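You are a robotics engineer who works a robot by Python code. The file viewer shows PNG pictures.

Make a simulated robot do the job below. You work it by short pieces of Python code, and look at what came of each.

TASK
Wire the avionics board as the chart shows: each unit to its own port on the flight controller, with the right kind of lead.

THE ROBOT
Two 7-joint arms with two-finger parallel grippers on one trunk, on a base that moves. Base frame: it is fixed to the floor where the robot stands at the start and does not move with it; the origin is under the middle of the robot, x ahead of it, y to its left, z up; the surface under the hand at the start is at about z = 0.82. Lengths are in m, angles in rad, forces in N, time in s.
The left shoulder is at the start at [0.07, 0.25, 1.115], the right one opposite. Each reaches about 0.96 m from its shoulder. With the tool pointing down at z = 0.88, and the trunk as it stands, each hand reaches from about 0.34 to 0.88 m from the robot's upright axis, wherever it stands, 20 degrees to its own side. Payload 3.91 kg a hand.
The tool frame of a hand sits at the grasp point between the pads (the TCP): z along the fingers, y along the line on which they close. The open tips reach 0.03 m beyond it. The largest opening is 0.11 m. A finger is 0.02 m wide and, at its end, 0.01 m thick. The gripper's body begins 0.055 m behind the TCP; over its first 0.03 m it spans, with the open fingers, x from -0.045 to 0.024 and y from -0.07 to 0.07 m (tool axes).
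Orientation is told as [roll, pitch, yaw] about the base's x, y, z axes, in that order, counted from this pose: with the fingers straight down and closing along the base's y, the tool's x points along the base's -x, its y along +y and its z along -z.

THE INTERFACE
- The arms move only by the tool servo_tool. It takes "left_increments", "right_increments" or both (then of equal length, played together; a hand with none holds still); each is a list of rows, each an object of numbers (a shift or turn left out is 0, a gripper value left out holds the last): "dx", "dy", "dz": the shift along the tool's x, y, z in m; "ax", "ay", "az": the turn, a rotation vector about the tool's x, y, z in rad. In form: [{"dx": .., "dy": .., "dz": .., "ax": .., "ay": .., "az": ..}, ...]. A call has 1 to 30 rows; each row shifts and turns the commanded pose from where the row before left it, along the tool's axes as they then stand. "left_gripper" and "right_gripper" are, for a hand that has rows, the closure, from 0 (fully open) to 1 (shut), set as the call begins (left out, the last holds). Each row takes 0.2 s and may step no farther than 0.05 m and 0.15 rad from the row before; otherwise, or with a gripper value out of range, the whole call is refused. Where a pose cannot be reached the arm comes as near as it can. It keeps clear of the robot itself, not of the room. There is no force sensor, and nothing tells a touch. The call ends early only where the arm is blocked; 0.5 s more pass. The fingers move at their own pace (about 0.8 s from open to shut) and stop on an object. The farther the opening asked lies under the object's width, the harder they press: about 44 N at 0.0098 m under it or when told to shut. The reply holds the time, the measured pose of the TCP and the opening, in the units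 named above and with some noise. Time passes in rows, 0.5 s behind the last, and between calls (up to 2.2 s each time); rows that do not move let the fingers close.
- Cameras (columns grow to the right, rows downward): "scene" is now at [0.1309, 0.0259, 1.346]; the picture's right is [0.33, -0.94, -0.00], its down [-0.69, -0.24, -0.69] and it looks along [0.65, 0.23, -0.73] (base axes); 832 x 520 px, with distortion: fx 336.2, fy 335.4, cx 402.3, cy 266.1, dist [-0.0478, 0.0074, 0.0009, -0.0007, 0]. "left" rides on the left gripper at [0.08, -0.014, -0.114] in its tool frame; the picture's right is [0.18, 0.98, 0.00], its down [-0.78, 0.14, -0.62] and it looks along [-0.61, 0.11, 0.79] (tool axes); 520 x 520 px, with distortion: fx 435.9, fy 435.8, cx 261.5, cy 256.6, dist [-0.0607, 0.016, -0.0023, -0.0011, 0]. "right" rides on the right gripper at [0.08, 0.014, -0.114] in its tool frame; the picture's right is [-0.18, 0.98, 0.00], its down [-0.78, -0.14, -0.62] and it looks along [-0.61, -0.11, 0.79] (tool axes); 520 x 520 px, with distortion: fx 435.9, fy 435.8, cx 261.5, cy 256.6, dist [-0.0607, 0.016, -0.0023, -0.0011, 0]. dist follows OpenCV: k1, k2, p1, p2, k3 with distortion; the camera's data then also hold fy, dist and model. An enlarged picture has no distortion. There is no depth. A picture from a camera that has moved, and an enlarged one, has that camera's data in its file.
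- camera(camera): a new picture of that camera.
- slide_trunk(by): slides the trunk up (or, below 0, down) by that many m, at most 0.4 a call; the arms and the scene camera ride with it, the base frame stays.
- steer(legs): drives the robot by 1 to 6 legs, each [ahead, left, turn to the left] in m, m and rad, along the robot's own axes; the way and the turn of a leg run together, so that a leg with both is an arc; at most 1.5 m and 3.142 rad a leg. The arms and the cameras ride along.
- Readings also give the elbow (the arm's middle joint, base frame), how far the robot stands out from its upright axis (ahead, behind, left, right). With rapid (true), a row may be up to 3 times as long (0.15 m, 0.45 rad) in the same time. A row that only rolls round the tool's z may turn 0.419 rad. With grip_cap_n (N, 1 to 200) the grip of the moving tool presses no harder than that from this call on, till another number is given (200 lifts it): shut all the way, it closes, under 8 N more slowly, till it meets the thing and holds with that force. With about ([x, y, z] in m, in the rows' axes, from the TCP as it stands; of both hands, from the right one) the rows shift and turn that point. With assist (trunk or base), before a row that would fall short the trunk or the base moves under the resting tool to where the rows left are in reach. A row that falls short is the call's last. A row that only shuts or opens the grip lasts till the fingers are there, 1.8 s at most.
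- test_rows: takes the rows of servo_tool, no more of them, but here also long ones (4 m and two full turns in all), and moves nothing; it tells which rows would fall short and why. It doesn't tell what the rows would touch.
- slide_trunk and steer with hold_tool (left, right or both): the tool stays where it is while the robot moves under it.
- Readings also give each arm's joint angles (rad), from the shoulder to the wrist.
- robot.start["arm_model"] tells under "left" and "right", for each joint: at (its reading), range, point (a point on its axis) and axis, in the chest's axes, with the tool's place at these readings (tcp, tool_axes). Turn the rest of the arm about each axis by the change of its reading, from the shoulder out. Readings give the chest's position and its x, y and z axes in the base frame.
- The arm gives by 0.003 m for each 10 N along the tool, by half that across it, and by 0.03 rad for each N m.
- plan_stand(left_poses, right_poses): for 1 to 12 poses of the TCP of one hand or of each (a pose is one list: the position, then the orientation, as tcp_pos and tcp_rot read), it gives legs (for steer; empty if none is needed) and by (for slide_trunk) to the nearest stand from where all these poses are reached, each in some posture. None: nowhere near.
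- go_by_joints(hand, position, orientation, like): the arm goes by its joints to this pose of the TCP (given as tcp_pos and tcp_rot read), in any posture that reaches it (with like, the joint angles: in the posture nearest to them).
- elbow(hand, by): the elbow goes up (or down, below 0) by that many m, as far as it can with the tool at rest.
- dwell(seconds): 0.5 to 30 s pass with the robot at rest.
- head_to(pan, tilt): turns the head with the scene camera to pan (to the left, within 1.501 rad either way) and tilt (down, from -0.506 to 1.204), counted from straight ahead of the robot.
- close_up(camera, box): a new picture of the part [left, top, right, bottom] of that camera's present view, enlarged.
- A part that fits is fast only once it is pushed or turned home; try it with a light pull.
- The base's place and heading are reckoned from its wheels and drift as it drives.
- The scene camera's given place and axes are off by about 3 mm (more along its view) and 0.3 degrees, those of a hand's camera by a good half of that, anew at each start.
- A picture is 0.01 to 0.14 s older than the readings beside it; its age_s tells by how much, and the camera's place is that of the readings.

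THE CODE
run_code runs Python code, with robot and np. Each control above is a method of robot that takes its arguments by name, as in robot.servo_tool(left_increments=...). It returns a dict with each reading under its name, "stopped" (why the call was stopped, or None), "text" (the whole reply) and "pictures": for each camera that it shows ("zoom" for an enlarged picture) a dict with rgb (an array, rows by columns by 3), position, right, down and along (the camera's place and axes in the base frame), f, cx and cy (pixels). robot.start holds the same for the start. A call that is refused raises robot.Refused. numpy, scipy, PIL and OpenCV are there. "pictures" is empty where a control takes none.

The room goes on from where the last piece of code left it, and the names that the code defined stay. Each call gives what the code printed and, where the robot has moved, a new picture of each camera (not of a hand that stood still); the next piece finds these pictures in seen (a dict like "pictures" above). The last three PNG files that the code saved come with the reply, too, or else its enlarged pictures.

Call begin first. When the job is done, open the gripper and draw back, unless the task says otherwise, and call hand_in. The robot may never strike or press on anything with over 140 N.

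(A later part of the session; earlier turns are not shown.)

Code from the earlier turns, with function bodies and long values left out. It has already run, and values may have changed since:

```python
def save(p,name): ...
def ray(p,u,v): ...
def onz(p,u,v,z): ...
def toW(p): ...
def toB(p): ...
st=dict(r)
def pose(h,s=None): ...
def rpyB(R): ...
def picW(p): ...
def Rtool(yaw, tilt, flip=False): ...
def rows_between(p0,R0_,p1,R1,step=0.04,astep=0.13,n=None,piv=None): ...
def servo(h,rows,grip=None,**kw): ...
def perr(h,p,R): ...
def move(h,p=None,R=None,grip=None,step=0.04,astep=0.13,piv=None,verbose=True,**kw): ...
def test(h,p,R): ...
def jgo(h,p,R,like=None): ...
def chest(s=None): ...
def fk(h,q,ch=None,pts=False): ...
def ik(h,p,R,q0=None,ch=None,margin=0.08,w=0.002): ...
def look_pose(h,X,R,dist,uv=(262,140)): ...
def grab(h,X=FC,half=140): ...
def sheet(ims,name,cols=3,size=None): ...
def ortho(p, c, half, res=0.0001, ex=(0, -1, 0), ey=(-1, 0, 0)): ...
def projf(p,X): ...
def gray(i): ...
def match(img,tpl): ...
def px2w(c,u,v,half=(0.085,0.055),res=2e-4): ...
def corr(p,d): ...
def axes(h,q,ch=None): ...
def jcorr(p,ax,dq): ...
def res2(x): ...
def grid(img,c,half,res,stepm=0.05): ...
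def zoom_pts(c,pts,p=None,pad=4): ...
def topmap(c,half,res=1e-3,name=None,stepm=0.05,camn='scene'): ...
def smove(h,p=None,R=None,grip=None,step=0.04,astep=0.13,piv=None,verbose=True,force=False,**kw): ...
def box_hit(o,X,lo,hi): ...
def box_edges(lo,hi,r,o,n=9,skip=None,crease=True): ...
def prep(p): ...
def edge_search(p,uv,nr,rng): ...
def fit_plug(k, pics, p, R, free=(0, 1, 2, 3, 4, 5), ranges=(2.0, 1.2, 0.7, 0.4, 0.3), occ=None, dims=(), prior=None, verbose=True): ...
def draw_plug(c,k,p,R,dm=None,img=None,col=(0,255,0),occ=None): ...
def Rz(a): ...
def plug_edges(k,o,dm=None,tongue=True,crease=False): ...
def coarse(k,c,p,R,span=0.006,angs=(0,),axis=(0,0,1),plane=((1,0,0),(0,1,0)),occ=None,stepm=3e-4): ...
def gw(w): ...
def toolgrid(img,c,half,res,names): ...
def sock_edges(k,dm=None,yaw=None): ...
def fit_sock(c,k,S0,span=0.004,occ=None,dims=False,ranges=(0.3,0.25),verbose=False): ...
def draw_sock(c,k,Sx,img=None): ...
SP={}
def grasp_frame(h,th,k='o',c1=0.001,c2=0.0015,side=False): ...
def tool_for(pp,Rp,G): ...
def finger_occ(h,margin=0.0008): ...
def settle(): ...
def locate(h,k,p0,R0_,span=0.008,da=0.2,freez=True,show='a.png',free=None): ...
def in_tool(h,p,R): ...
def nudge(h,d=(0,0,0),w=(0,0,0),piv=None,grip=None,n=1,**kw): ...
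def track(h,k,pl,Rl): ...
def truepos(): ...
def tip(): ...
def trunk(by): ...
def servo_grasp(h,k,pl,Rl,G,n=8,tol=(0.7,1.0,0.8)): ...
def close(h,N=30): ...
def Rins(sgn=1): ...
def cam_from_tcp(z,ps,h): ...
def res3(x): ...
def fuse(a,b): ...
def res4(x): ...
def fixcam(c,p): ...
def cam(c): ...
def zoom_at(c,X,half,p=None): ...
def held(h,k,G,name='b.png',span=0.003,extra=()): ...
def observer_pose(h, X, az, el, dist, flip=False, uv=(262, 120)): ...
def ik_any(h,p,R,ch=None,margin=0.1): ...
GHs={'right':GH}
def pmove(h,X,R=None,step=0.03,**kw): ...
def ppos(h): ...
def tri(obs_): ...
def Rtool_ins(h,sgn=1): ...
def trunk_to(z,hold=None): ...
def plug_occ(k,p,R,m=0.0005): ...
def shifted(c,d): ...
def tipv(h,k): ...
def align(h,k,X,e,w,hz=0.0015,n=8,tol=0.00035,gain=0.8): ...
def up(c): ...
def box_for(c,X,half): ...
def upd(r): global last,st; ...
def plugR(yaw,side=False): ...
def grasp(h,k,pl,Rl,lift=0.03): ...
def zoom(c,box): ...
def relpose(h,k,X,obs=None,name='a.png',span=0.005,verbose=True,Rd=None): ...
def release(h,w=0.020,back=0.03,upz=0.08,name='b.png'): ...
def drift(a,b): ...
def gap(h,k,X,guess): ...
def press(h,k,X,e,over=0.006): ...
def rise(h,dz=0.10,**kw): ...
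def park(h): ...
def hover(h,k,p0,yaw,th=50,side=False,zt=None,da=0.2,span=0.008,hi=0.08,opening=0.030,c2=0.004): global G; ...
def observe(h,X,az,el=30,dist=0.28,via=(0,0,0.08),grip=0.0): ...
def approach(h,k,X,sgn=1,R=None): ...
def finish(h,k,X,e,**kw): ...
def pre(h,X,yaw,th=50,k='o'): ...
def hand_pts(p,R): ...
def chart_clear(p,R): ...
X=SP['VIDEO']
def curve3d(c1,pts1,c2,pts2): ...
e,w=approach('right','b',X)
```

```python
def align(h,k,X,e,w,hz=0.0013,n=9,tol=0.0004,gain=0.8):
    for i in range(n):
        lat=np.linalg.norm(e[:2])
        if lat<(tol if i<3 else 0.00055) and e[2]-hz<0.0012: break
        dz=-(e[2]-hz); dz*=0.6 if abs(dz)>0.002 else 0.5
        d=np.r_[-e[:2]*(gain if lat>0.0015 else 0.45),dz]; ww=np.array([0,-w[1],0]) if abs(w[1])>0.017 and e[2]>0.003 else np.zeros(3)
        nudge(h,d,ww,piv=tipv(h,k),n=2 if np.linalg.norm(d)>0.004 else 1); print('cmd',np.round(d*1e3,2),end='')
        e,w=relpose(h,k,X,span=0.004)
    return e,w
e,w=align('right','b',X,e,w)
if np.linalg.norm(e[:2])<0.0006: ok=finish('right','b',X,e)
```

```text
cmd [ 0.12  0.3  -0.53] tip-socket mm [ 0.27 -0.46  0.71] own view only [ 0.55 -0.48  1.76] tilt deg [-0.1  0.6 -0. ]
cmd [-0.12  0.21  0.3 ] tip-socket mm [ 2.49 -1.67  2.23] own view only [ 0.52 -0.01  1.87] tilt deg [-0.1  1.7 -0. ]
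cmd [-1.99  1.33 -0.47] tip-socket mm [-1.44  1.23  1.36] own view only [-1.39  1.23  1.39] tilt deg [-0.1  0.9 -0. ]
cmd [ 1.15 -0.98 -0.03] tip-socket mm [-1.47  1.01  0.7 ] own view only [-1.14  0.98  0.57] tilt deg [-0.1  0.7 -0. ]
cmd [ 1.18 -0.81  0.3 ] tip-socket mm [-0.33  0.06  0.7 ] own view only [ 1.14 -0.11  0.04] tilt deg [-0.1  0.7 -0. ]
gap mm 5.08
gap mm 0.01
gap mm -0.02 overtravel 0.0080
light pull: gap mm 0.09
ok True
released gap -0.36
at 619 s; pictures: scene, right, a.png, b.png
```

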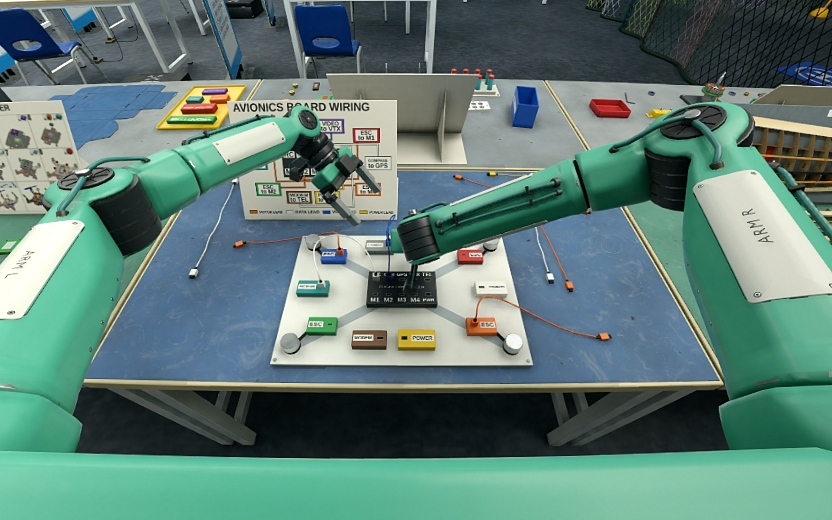

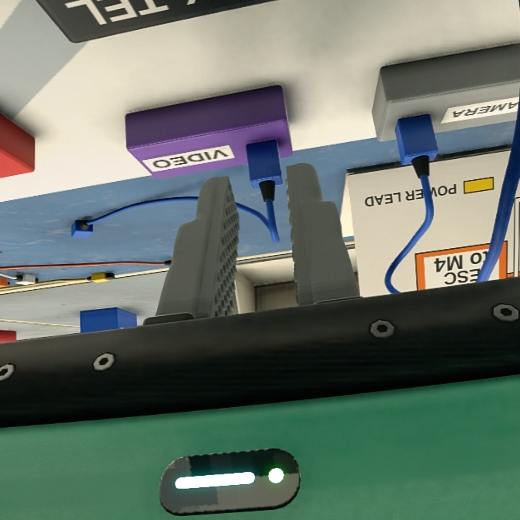

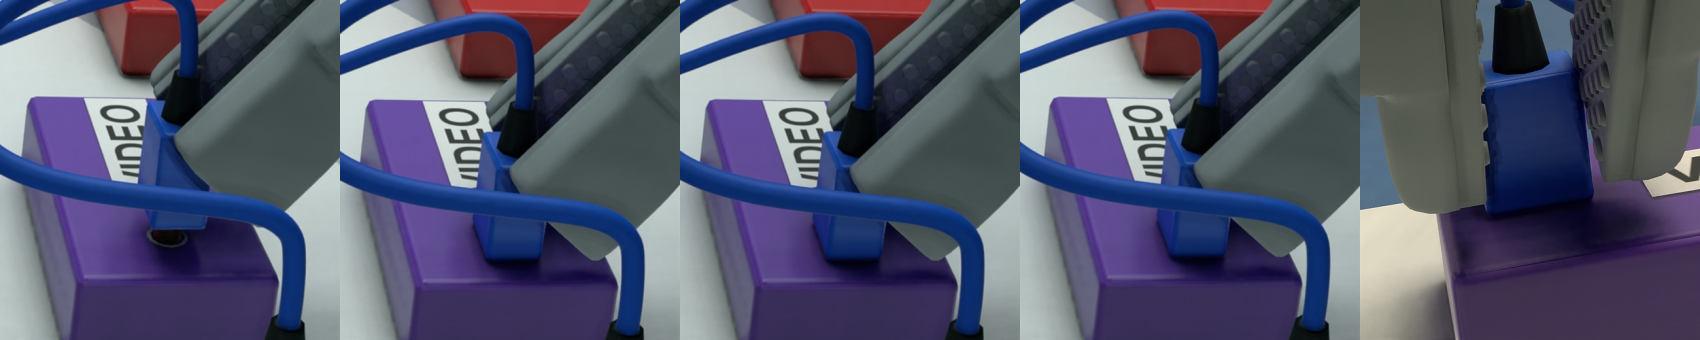

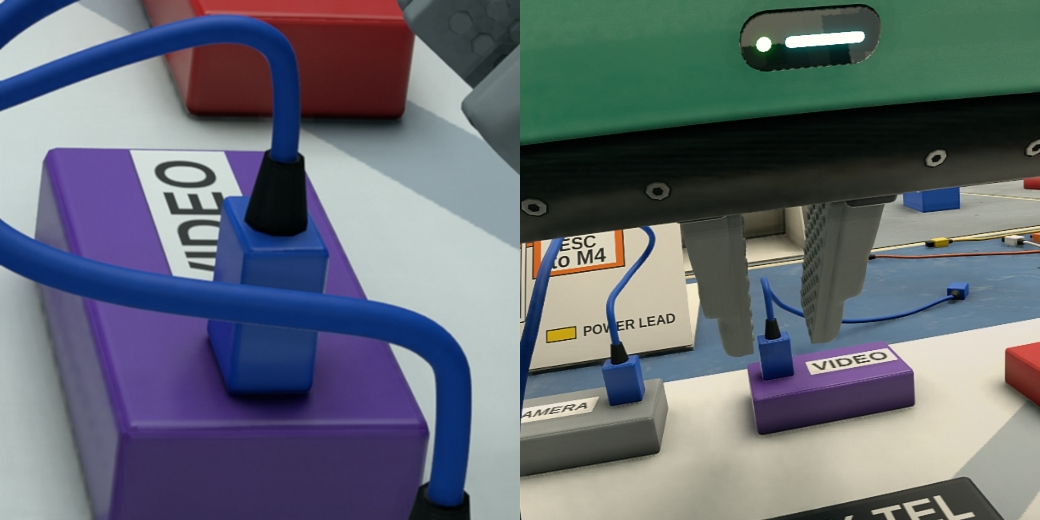

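```python
rise('left',0.10); rise('right',0.12); park('left')
smove('right',[0.60,-0.35,1.12],Rtool(0.3,0.1),grip=gw(0.03),verbose=False)
topmap([0.74,-0.25,0.832],(0.36,0.30),7e-4,'b.png')
trunk_to(1.15,'right')
smove('right',[0.62,-0.40,1.10],Rtool(1.5,0.0),verbose=False)
p,R=pre('right',[0.82,-0.39,1.0],np.radians(-15),th=35); smove('right',p,R)
pl,Rl=hover('right','o',[0.964,-0.395],np.radians(-2),da=0.2,opening=0.026)
```

```text
right at [ 0.7908 -0.3841  1.0266] err mm [0.8 1.7 1.1] mrad [-1. -6.  4.] w 0.0295 q [1.878, 0.778, -1.993, 1.347, 1.342, -1.016, -2.199]
right at [ 0.9306 -0.3932  0.9285] err mm [-0.  -0.6  0.3] mrad [0. 3. 4.] w 0.026 q [1.532, 0.52, -1.857, 0.712, 1.45, -0.503, -2.714]
fit o n 74 median mm 0.018 inl 1.00 {}
plug fixed-z [ 0.9646 -0.3918  0.8245] free [ 0.9649 -0.3917  0.8237] yaw deg 0.8 a_z 0.000
at 638 s; pictures: scene, right, left, b.png, a.png
```

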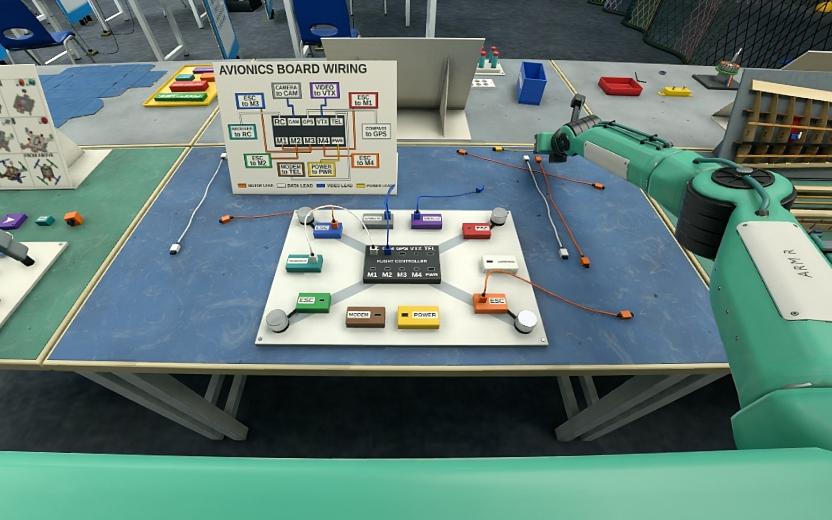

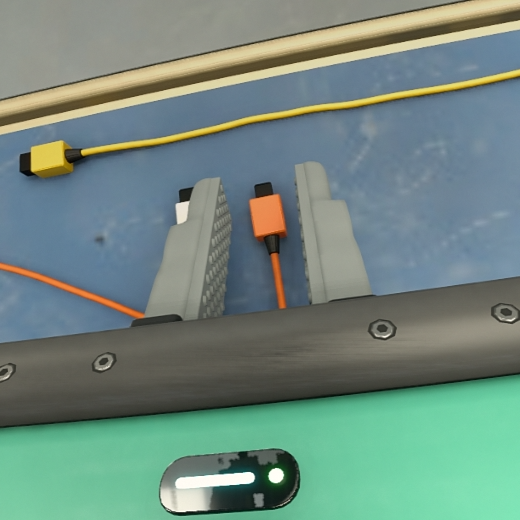

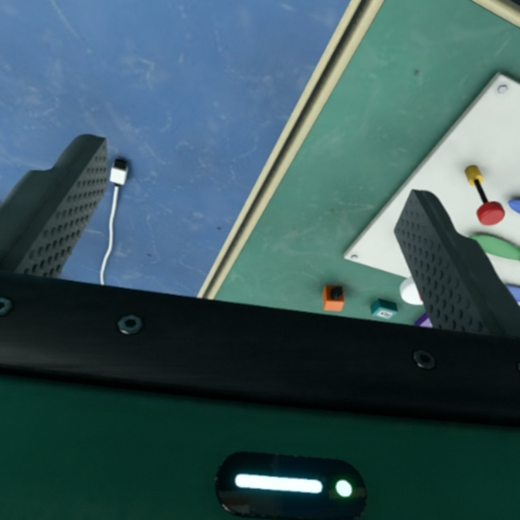

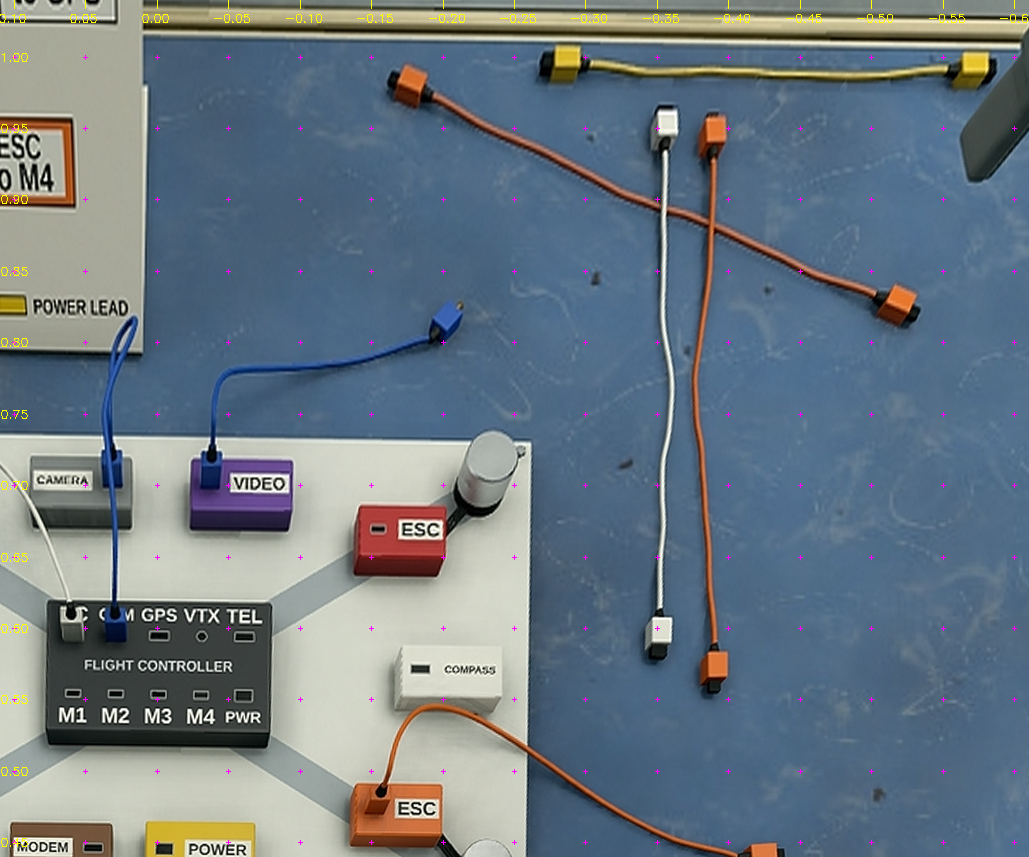

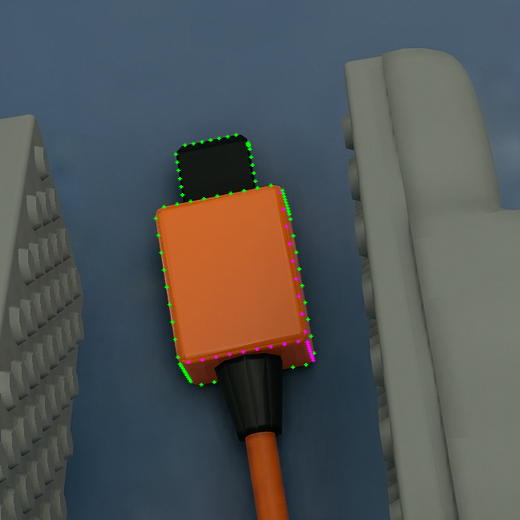

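```python
grasp('right','o',pl,Rl,lift=0.04)
pmove('right',[0.85,-0.40,0.98],Rtool(np.radians(160),-0.55),verbose=False)
trunk(0.08)
pmove('right',[0.70,-0.41,1.12],Rtool(np.radians(100),0.0),step=0.025)
smove('left',[0.28,0.72,1.22],Rtool(0.5,0.2),verbose=False)
trunk(0.12)
pmove('right',[0.58,-0.36,1.28],Rtool(np.radians(90),0.1),step=0.025)
save(zoom_at('scene',[0.58,-0.33,1.08],110),'a.png')
for X_,R_ in (([0.46,0.0,1.28],Rtool(np.radians(90),0.4)),([0.45,0.40,1.22],Rtool(np.radians(90),0.6))):
    print(test('right',np.array(X_)-R_@GHs['right'][0],R_))
```

```text
grasp err a,side,z mm [-1.  -0.  -4.8] mrad [ 3. -4.  3.]
 grasp err a,side,z mm [-0.2 -0.7 -3. ] mrad [ 3. -4.  2.]
 grasp err a,side,z mm [ 0.4  0.6 -1.1] mrad [ 2. -4.  2.]
 grasp err a,side,z mm [ 0.5  0.3 -0.5] mrad [ 2. -4.  2.]
fit o n 38 median mm 0.010 inl 1.00 {}
held: in tool [ 0.0027 -0.0001  0.0418] slip mm (a,w,t) [ 0.35  0.13 -0.4 ] turn deg [-0.  -0.1  0. ] width 0.013
right at [ 0.7012 -0.4075  1.1623] err mm [-1.8  0.2 -0.5] mrad [-4. -3.  4.] w 0.013 q [1.972, 0.78, -1.948, 1.182, 1.868, -1.595, -1.391]
right at [ 0.5793 -0.3619  1.3214] err mm [0.6 0.4 0.4] mrad [ 4. -4. -4.] w 0.013 q [2.126, 1.004, -1.927, 1.656, 1.948, -1.613, -0.958]
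every row is in reach
every row is in reach
at 661 s; pictures: scene, right, left, b.png, a.png
```

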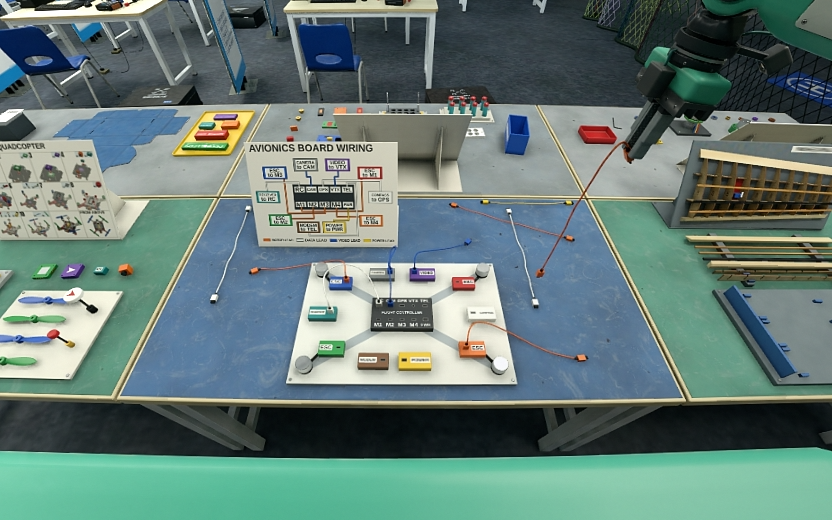

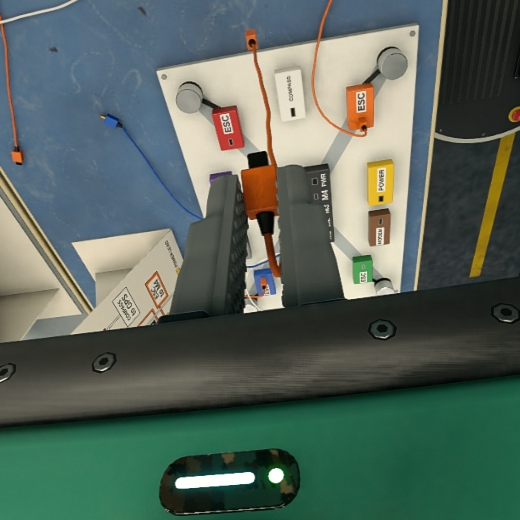

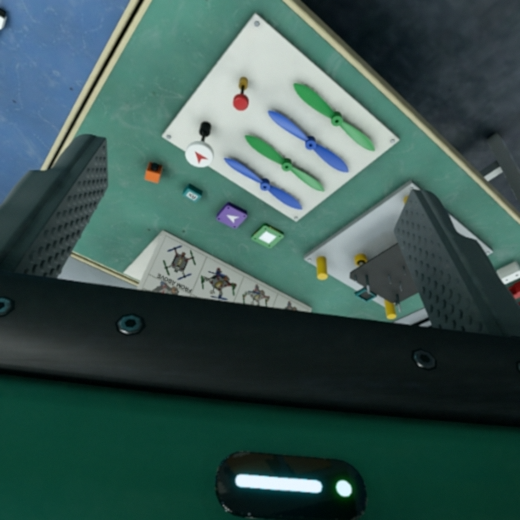

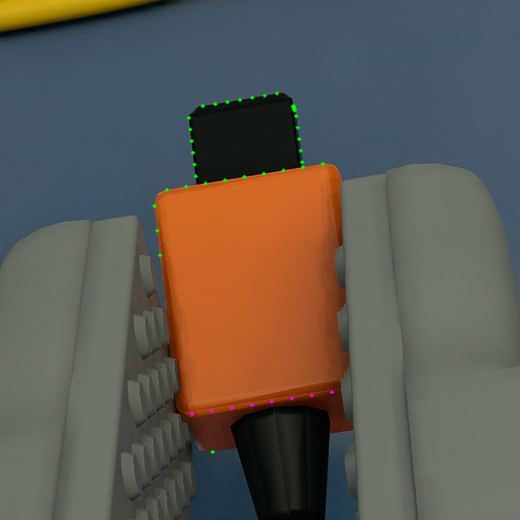

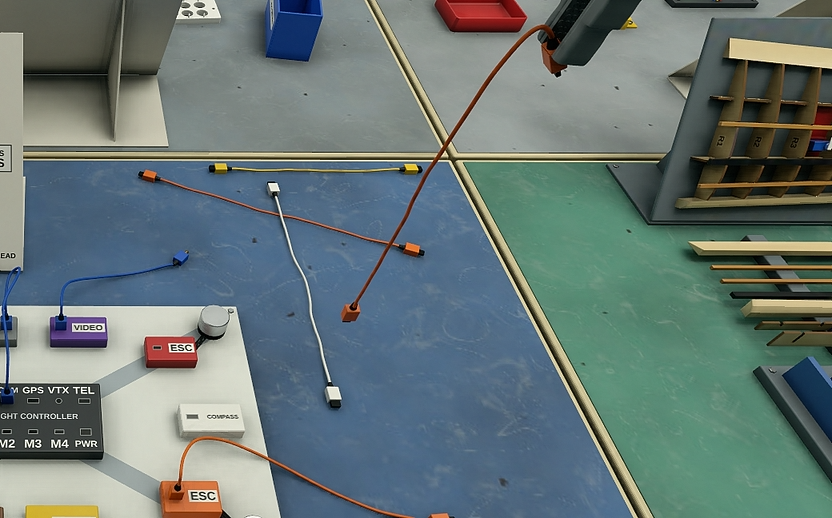

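```python
pmove('right',[0.48,0.0,1.28],Rtool(np.radians(90),0.3),step=0.025)
pmove('right',[0.47,0.42,1.22],Rtool(np.radians(90),0.45),step=0.025); upd(robot.dwell(seconds=1.5))
save(zoom_at('scene',[0.47,0.45,0.95],80),'a.png')
pmove('right',[0.47,0.42,1.14],step=0.015,verbose=False)
pmove('right',[0.47,0.38,1.10],step=0.010,verbose=False)
pmove('right',[0.47,0.33,1.06],step=0.012,verbose=False)
trunk(-0.06)
pmove('right',[0.47,0.22,0.97],Rtool(np.radians(45),0.4),step=0.015)
trunk_to(1.20,'right')
X=SP['GREEN']
pmove('right',X+[0,0,0.06],Rtool_ins('right'),step=0.02)
```

```text
right at [ 0.481  -0.0075  1.3231] err mm [-1.1 -2.2 -2.4] mrad [-0.  4.  1.] w 0.013 q [2.1, 0.501, -1.777, 1.925, 2.089, -1.18, -0.234]
Traceback (most recent call last):
  File "code90", line 3, in <module>
    pmove('right',[0.47,0.42,1.22],Rtool(np.radians(90),0.45),step=0.025); upd(robot.dwell(seconds=1.5))
    ~~~~~^^^^^^^^^^^^^^^^^^^^^^^^^^^^^^^^^^^^^^^^^^^^^^^^^^^^^^^^^^^^^^^^
  File "code35", line 5, in pmove
    return smove(h,np.array(X)-R@g[0],R,piv=g[0],step=step,**kw)
  File "code16", line 6, in smove
    if 'every row is in reach' not in t and not force: raise RuntimeError(t)
                                                       ^^^^^^^^^^^^^^^^^^^^^
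RuntimeError: right hand would fall short: row 5 (row 5: joint 2 at its end (1 is at the shoulder); short by 0.032 m and 0.017 rad; no clear posture reaches the last pose from here; it does with the base 0.071 m ahead and 0.071 to the left; it does with the tool turned by [0.105, 0.227, 0.087] rad about the base axes; with assist the robot looks for a place from which the rows are in reach)
at 667 s; pictures: scene, right
```

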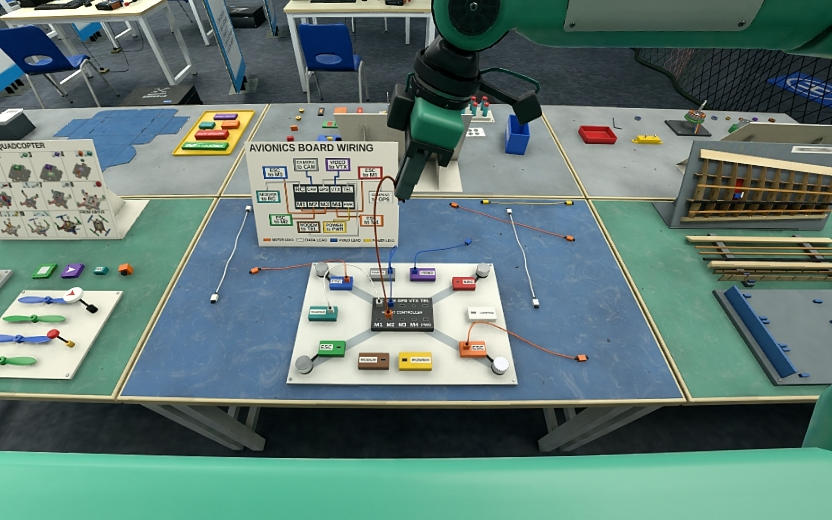

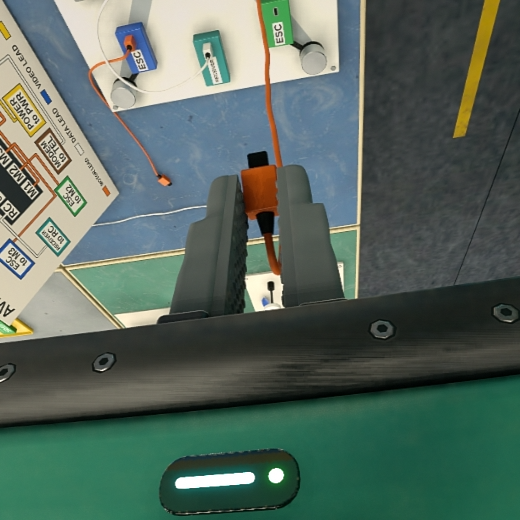

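```python
pmove('right',[0.48,0.40,1.21],Rtool(np.radians(90),0.65),step=0.025); upd(robot.dwell(seconds=1.5))
save(zoom_at('scene',[0.47,0.45,0.95],80),'a.png')
pmove('right',[0.48,0.40,1.13],step=0.015,verbose=False)
pmove('right',[0.475,0.37,1.09],step=0.010,verbose=False)
pmove('right',[0.47,0.32,1.05],step=0.012,verbose=False)
trunk(-0.06)
pmove('right',[0.47,0.22,0.97],Rtool(np.radians(45),0.5),step=0.015)
trunk_to(1.20,'right')
X=SP['GREEN']
pmove('right',X+[0,0,0.06],Rtool_ins('right'),step=0.02)
```

```text
right at [0.4814 0.376  1.2455] err mm [-1.6  0.9 -0.6] mrad [ 1.  5. -2.] w 0.013 q [1.822, -0.312, -1.744, 1.227, 1.944, -0.773, -0.108]
right at [0.4548 0.2078 1.0074] err mm [ 2.6 -0.2  0.6] mrad [-3.  2. -1.] w 0.013 q [1.759, -0.138, -2.044, 1.78, 1.084, -0.871, 1.401]
right at [0.4432 0.148  0.9428] err mm [-0.1  0.1  0.9] mrad [-3. -1. -1.] w 0.013 q [1.815, -0.227, -2.042, 1.902, 1.028, -1.408, 2.293]
at 690 s; pictures: scene, right, left, a.png
```

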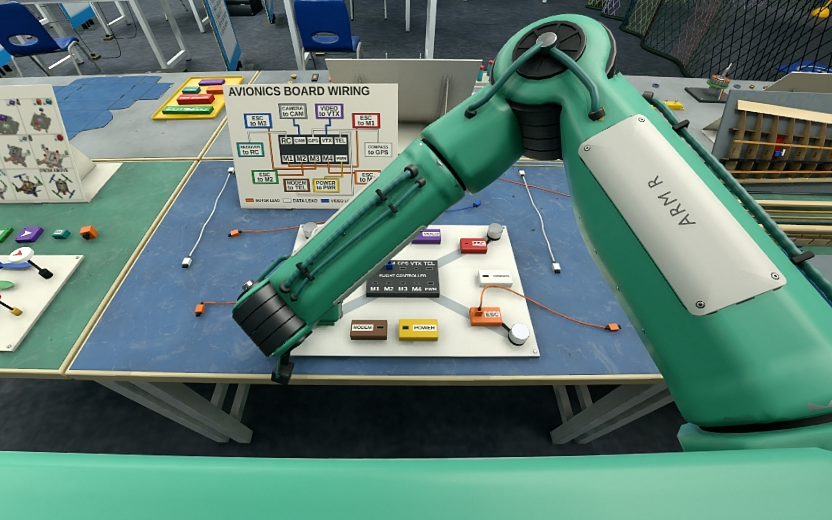

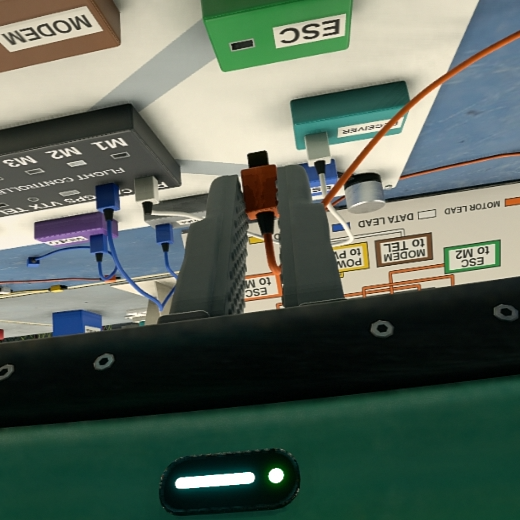

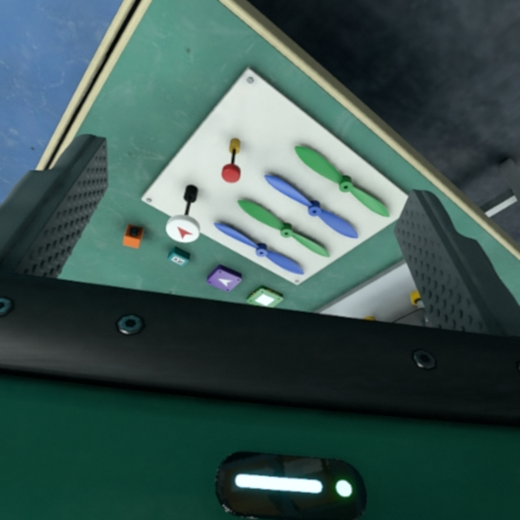

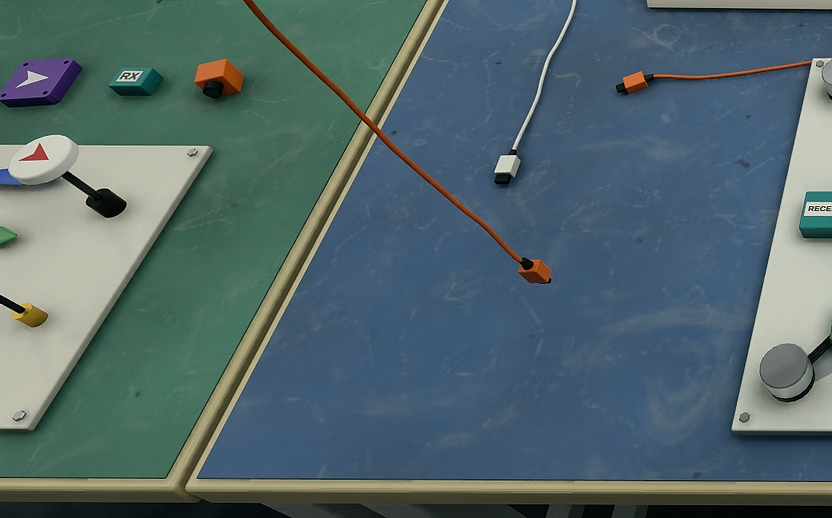

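```python
smove('left',[0.45,0.45,1.12],Rtool(-0.8,0.25),verbose=False)
observe('left',X,78,el=32,dist=0.29,via=(0,0.04,0.08))
e,w=approach('right','o',X)
```

```text
left at [0.4868 0.257  0.9599] err mm [0.7 1.3 1.5] mrad [-2.  2.  6.] w 0.1093 q [1.176, 1.173, -1.333, 1.958, 1.97, -1.185, -1.145]
right at [0.4436 0.1478 0.8988] err mm [-0.5  0.3  0.9] mrad [-3. -1. -3.] w 0.013 q [1.649, -0.213, -2.054, 1.859, 0.895, -1.477, 2.267]
fit o n 37 median mm 0.014 inl 1.00 {}
held: in tool [ 0.0025 -0.0003  0.0426] slip mm (a,w,t) [ 0.46  0.18 -0.67] turn deg [ 0.  -1.   0.1] width 0.013
 tip-socket mm [-0.01  0.75  6.26] own view only [0.69 0.66 5.85] tilt deg [ 0.  -1.2  0.1]
cmd [ 0.   -0.34 -2.97] tip-socket mm [-0.41  1.21  5.21] own view only [1.22 1.01 4.34] tilt deg [-0.  -0.3  0.1]
cmd [ 0.19 -0.55 -2.35] tip-socket mm [-0.06  0.16  2.91] own view only [ 1.33 -0.01  2.  ] tilt deg [-0.1  0.   0. ]
cmd [ 0.03 -0.07 -0.8 ] tip-socket mm [-0.06 -0.05  1.97] own view only [ 0.96 -0.18  1.38] tilt deg [-0.1  0.1 -0. ]
at 699 s; pictures: scene, right, left, b.png, a.png
```

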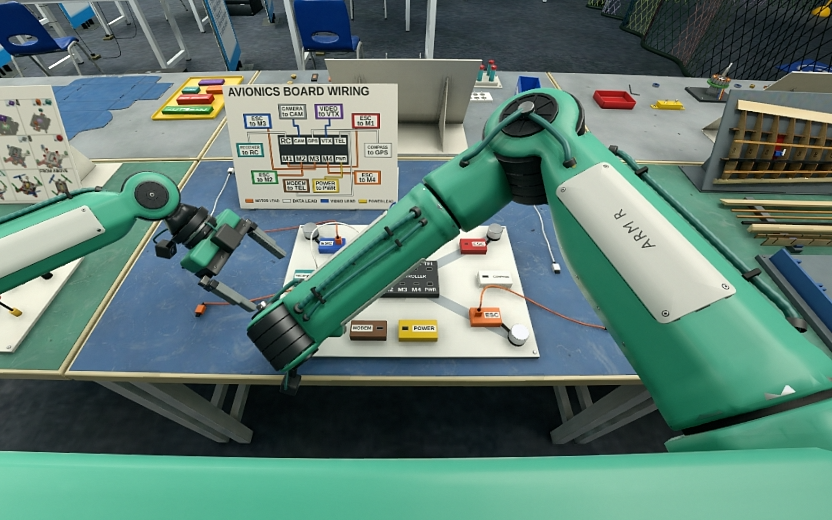

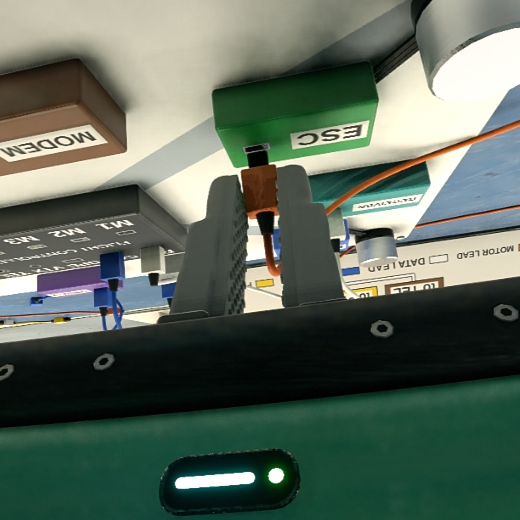

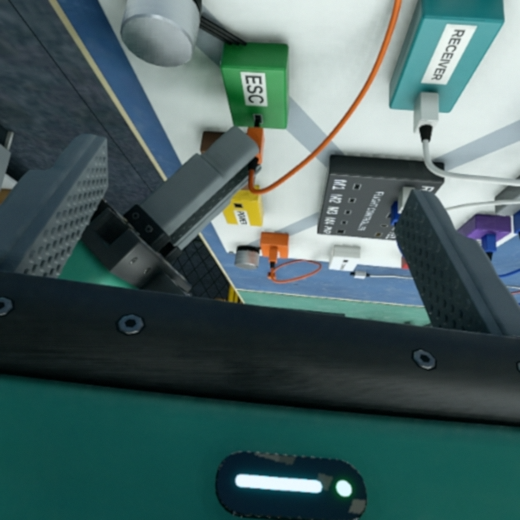

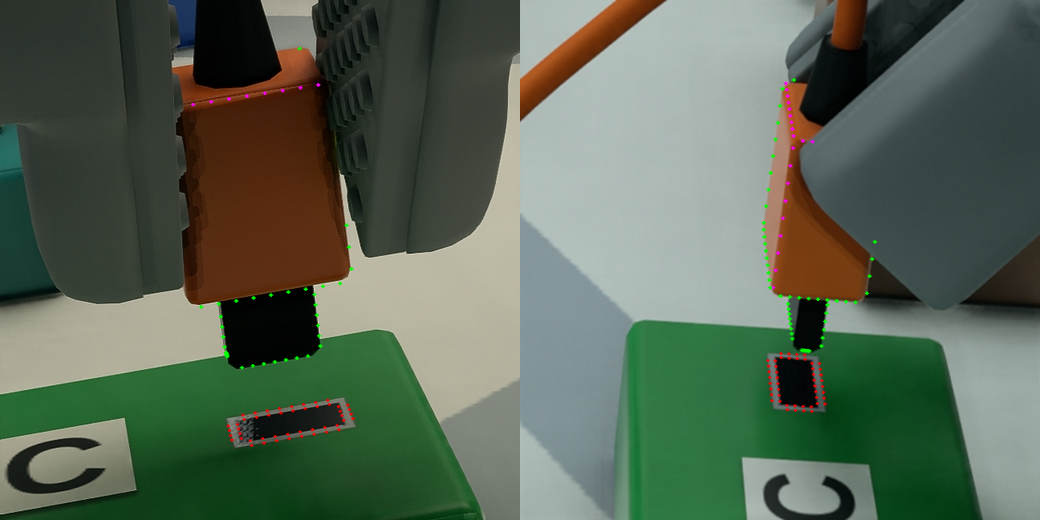

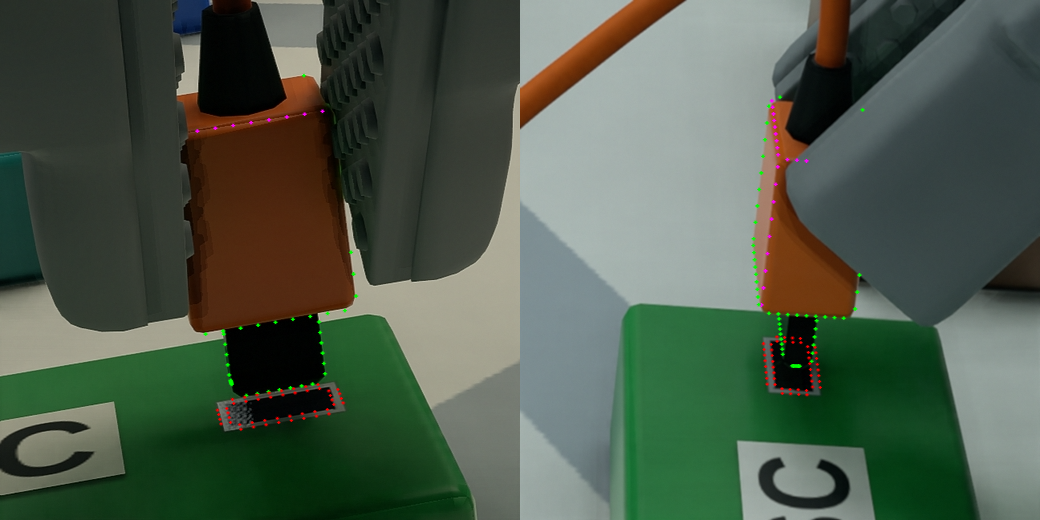

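```python
ok=finish('right','o',X,e)
assert ok
rise('left',0.10); park('left'); rise('right',0.11)
smove('right',[0.55,-0.20,1.10],Rtool(0.3,0.2),grip=gw(0.03),verbose=False)
trunk_to(1.15,'right')
smove('right',[0.62,-0.38,1.10],Rtool(1.5,0.0),verbose=False)
p,R=pre('right',[0.82,-0.36,1.0],np.radians(-15),th=35); smove('right',p,R)
pl,Rl=hover('right','w',[0.969,-0.359],np.radians(-1),da=0.2)
```

```text
gap mm 5.42
gap mm -0.31
gap mm -0.32 overtravel 0.0080
light pull: gap mm -0.33
ok True
released gap -0.32
right at [ 0.7908 -0.3541  1.0286] err mm [ 0.8  1.7 -0.9] mrad [ 8.  2. -3.] w 0.0301 q [1.777, 0.766, -1.805, 1.375, 1.227, -1.127, -2.168]
right at [ 0.9365 -0.3557  0.9314] err mm [-0.9 -2.7 -2.6] mrad [-2.  2.  7.] w 0.0301 q [1.497, 0.489, -1.719, 0.73, 1.297, -0.571, -2.66]
fit w n 74 median mm 0.024 inl 1.00 {}
plug fixed-z [ 0.9686 -0.359   0.8245] free [ 0.9689 -0.359   0.8238] yaw deg 0.2 a_z 0.000
at 722 s; pictures: scene, right, left, b.png, a.png
```

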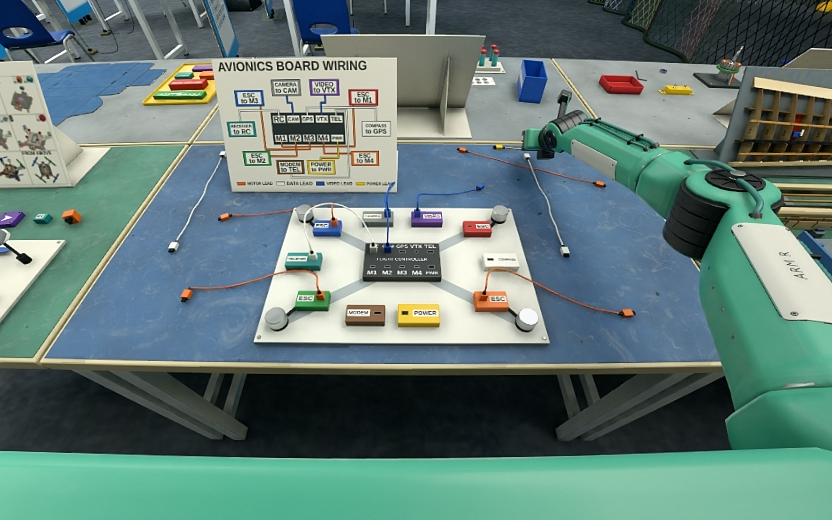

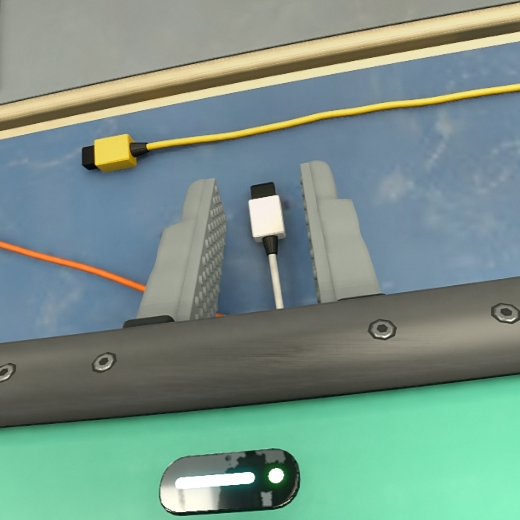

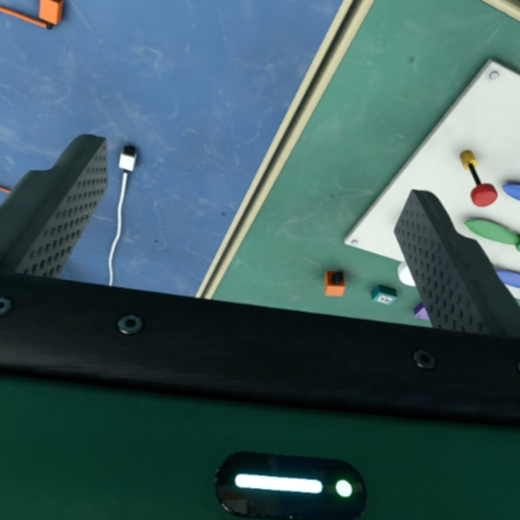

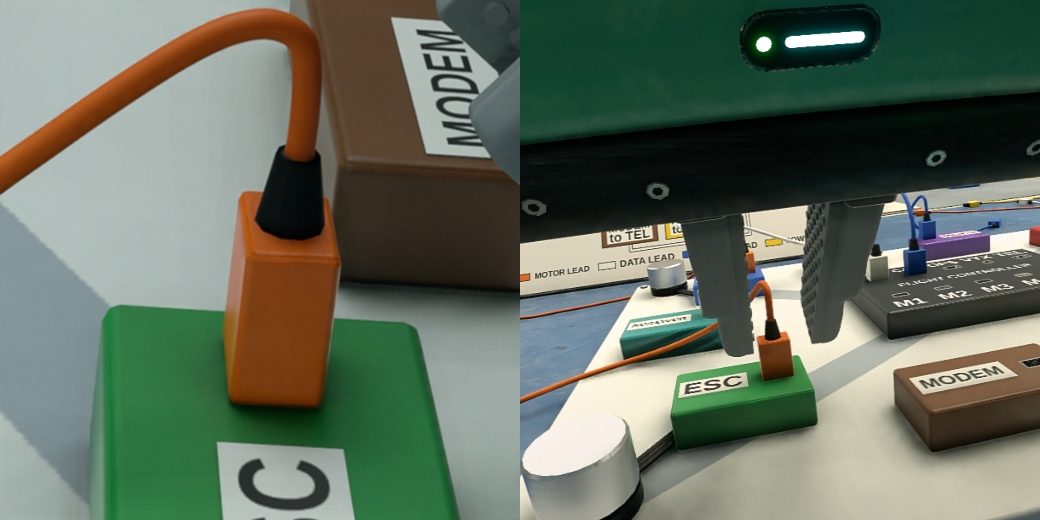

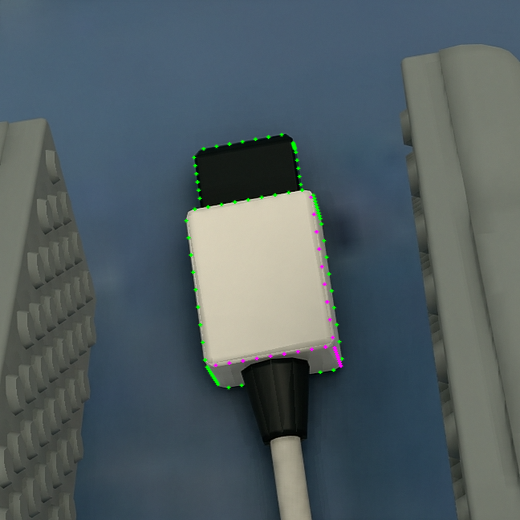

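```python
grasp('right','w',pl,Rl,lift=0.04)
pmove('right',[0.85,-0.36,0.98],Rtool(np.radians(160),-0.55),verbose=False)
trunk(0.10)
pmove('right',[0.68,-0.37,1.15],Rtool(np.radians(90),0.0),step=0.025,verbose=False)
pmove('right',[0.62,-0.39,1.18],Rtool(np.radians(10),0.15),step=0.025,verbose=False)
pmove('right',[0.60,-0.43,1.17],Rtool(np.radians(-60),0.1),step=0.025); upd(robot.dwell(seconds=1.5))
save(zoom_at('scene',[0.62,-0.45,0.95],80),'a.png')
pmove('right',[0.60,-0.425,1.115],step=0.015,verbose=False)
pmove('right',[0.595,-0.39,1.08],step=0.010,verbose=False)
pmove('right',[0.58,-0.33,1.04],step=0.012,verbose=False)
trunk_to(1.20,'right')
pmove('right',[0.57,-0.24,0.97],Rtool(np.radians(-30),0.4),step=0.015,verbose=False)
X=SP['COMPASS']
pmove('right',X+[0,0,0.06],Rtool_ins('right'),step=0.02)
smove('left',[0.52,0.20,1.12],Rtool(-0.9,0.3),verbose=False)
observe('left',X,78,el=34,dist=0.28,via=(0,0.03,0.08))
```

```text
grasp err a,side,z mm [ 0.3  0.1 -3.1] mrad [1. 0. 5.]
 grasp err a,side,z mm [ 0.4  0.1 -3.1] mrad [1. 0. 5.]
 grasp err a,side,z mm [-0.4  0.1 -0.4] mrad [-0.  0.  4.]
fit w n 37 median mm 0.019 inl 1.00 {}
held: in tool [ 0.0033 -0.0002  0.0405] slip mm (a,w,t) [-0.25  0.23  0.83] turn deg [-0.  -1.5  0.4] width 0.0127
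right at [ 0.599 -0.428  1.212] err mm [ 0.8 -1.2 -1.4] mrad [ 0. -2. -1.] w 0.0128 q [2.033, 1.042, -1.806, 1.595, 1.702, -1.731, 1.574]
right at [ 0.5314 -0.1782  0.9414] err mm [ 2.6 -0.8  1.1] mrad [ 5. -3.  1.] w 0.0127 q [1.712, 0.778, -2.098, 2.271, 0.593, -1.244, 1.801]
left at [ 0.5761 -0.0819  0.9594] err mm [-0.2  0.7  0.8] mrad [ 2. -5.  3.] w 0.1093 q [1.192, 0.307, -1.257, 1.548, 1.571, -1.239, -0.66]
at 763 s; pictures: scene, right, left, b.png, a.png
```

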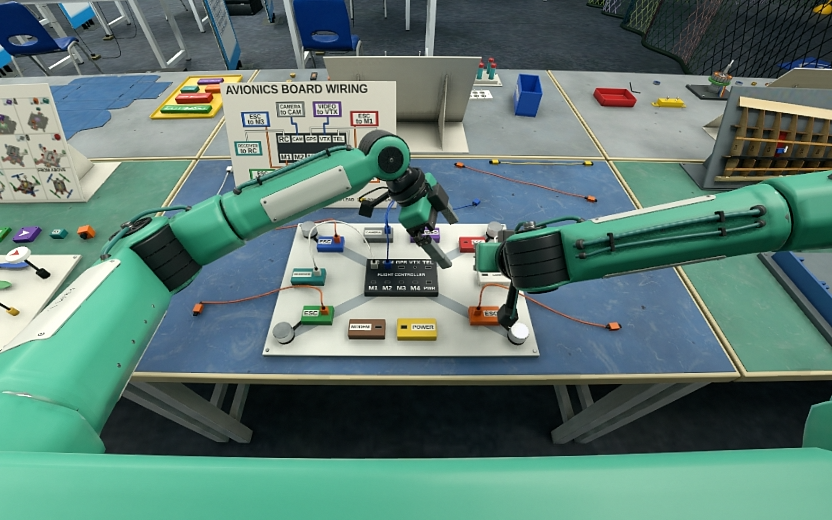

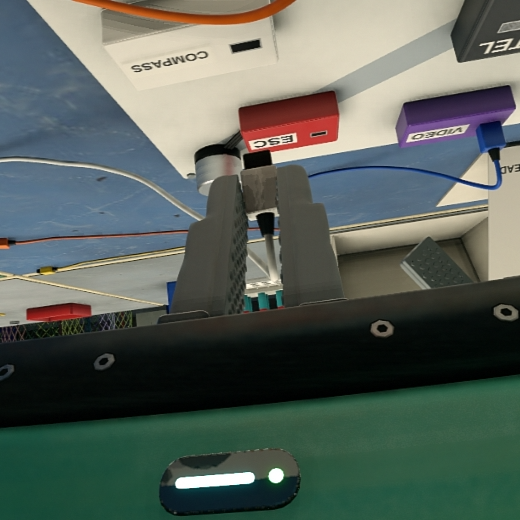

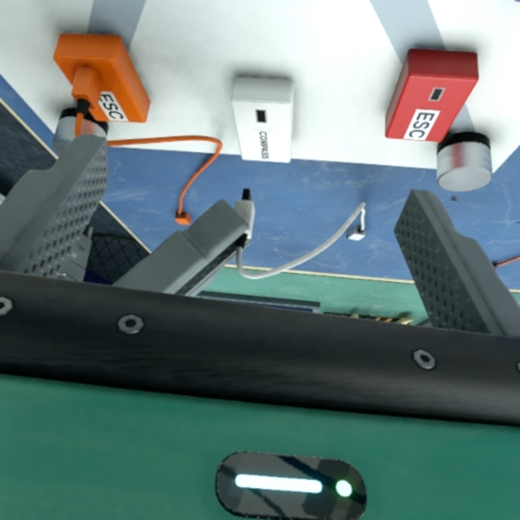

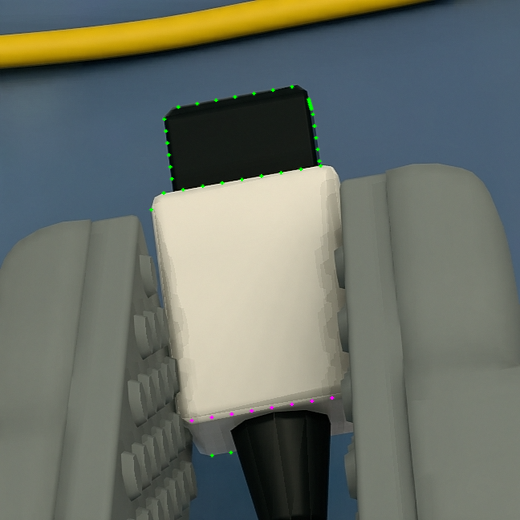

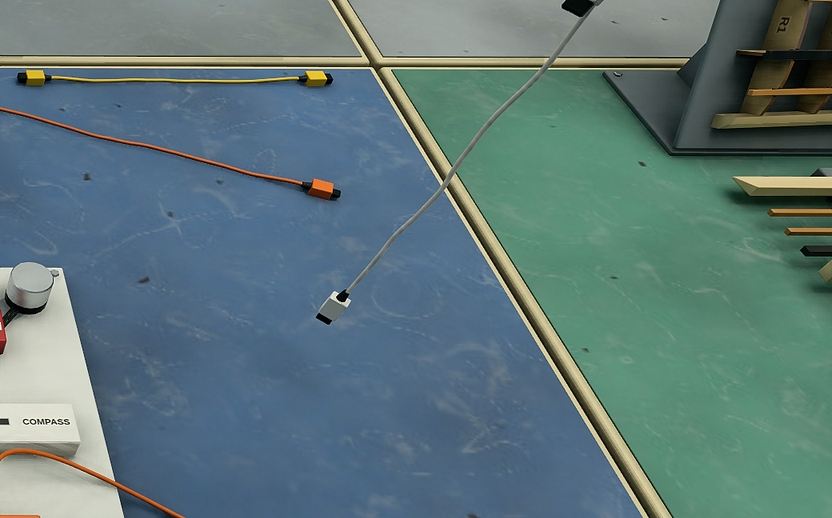

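```python
e,w=approach('right','w',X)
```

```text
right at [ 0.5367 -0.177   0.9009] err mm [-2.7 -2.  -2.4] mrad [4. 4. 1.] w 0.0127 q [1.618, 0.754, -2.115, 2.224, 0.485, -1.236, 1.841]
fit w n 37 median mm 0.014 inl 1.00 {}
held: in tool [ 0.0031 -0.0003  0.0409] slip mm (a,w,t) [ 0.16  0.06 -0.4 ] turn deg [ 0.1 -0.7  0.2] width 0.0127
 tip-socket mm [0.74 1.46 8.89] own view only [2.08 1.33 8.24] tilt deg [-0.6 -0.6 -1.1]
cmd [-0.59 -1.17 -4.56] tip-socket mm [0.49 0.56 4.98] own view only [3.2  0.38 3.64] tilt deg [-0.5 -1.3 -0.2]
cmd [-0.22 -0.25 -2.21] tip-socket mm [-0.83  0.14  2.35] own view only [ 0.85 -0.13  1.35] tilt deg [-0.4 -0.5 -0. ]
cmd [ 0.37 -0.06 -0.52] tip-socket mm [-0.43  0.6   2.65] own view only [1.17 0.34 1.69] tilt deg [-0.4 -0.2 -0.1]
cmd [ 0.19 -0.27 -0.67] tip-socket mm [-0.63  0.18  2.64] own view only [ 1.12 -0.1   1.61] tilt deg [-0.5 -0.4 -0.1]
cmd [ 0.28 -0.08 -0.67] tip-socket mm [ 0.26 -0.32  1.17] own view only [ 1.83 -0.56  0.36] tilt deg [-0.4  0.4  0. ]
at 768 s; pictures: scene, right, b.png, a.png
```

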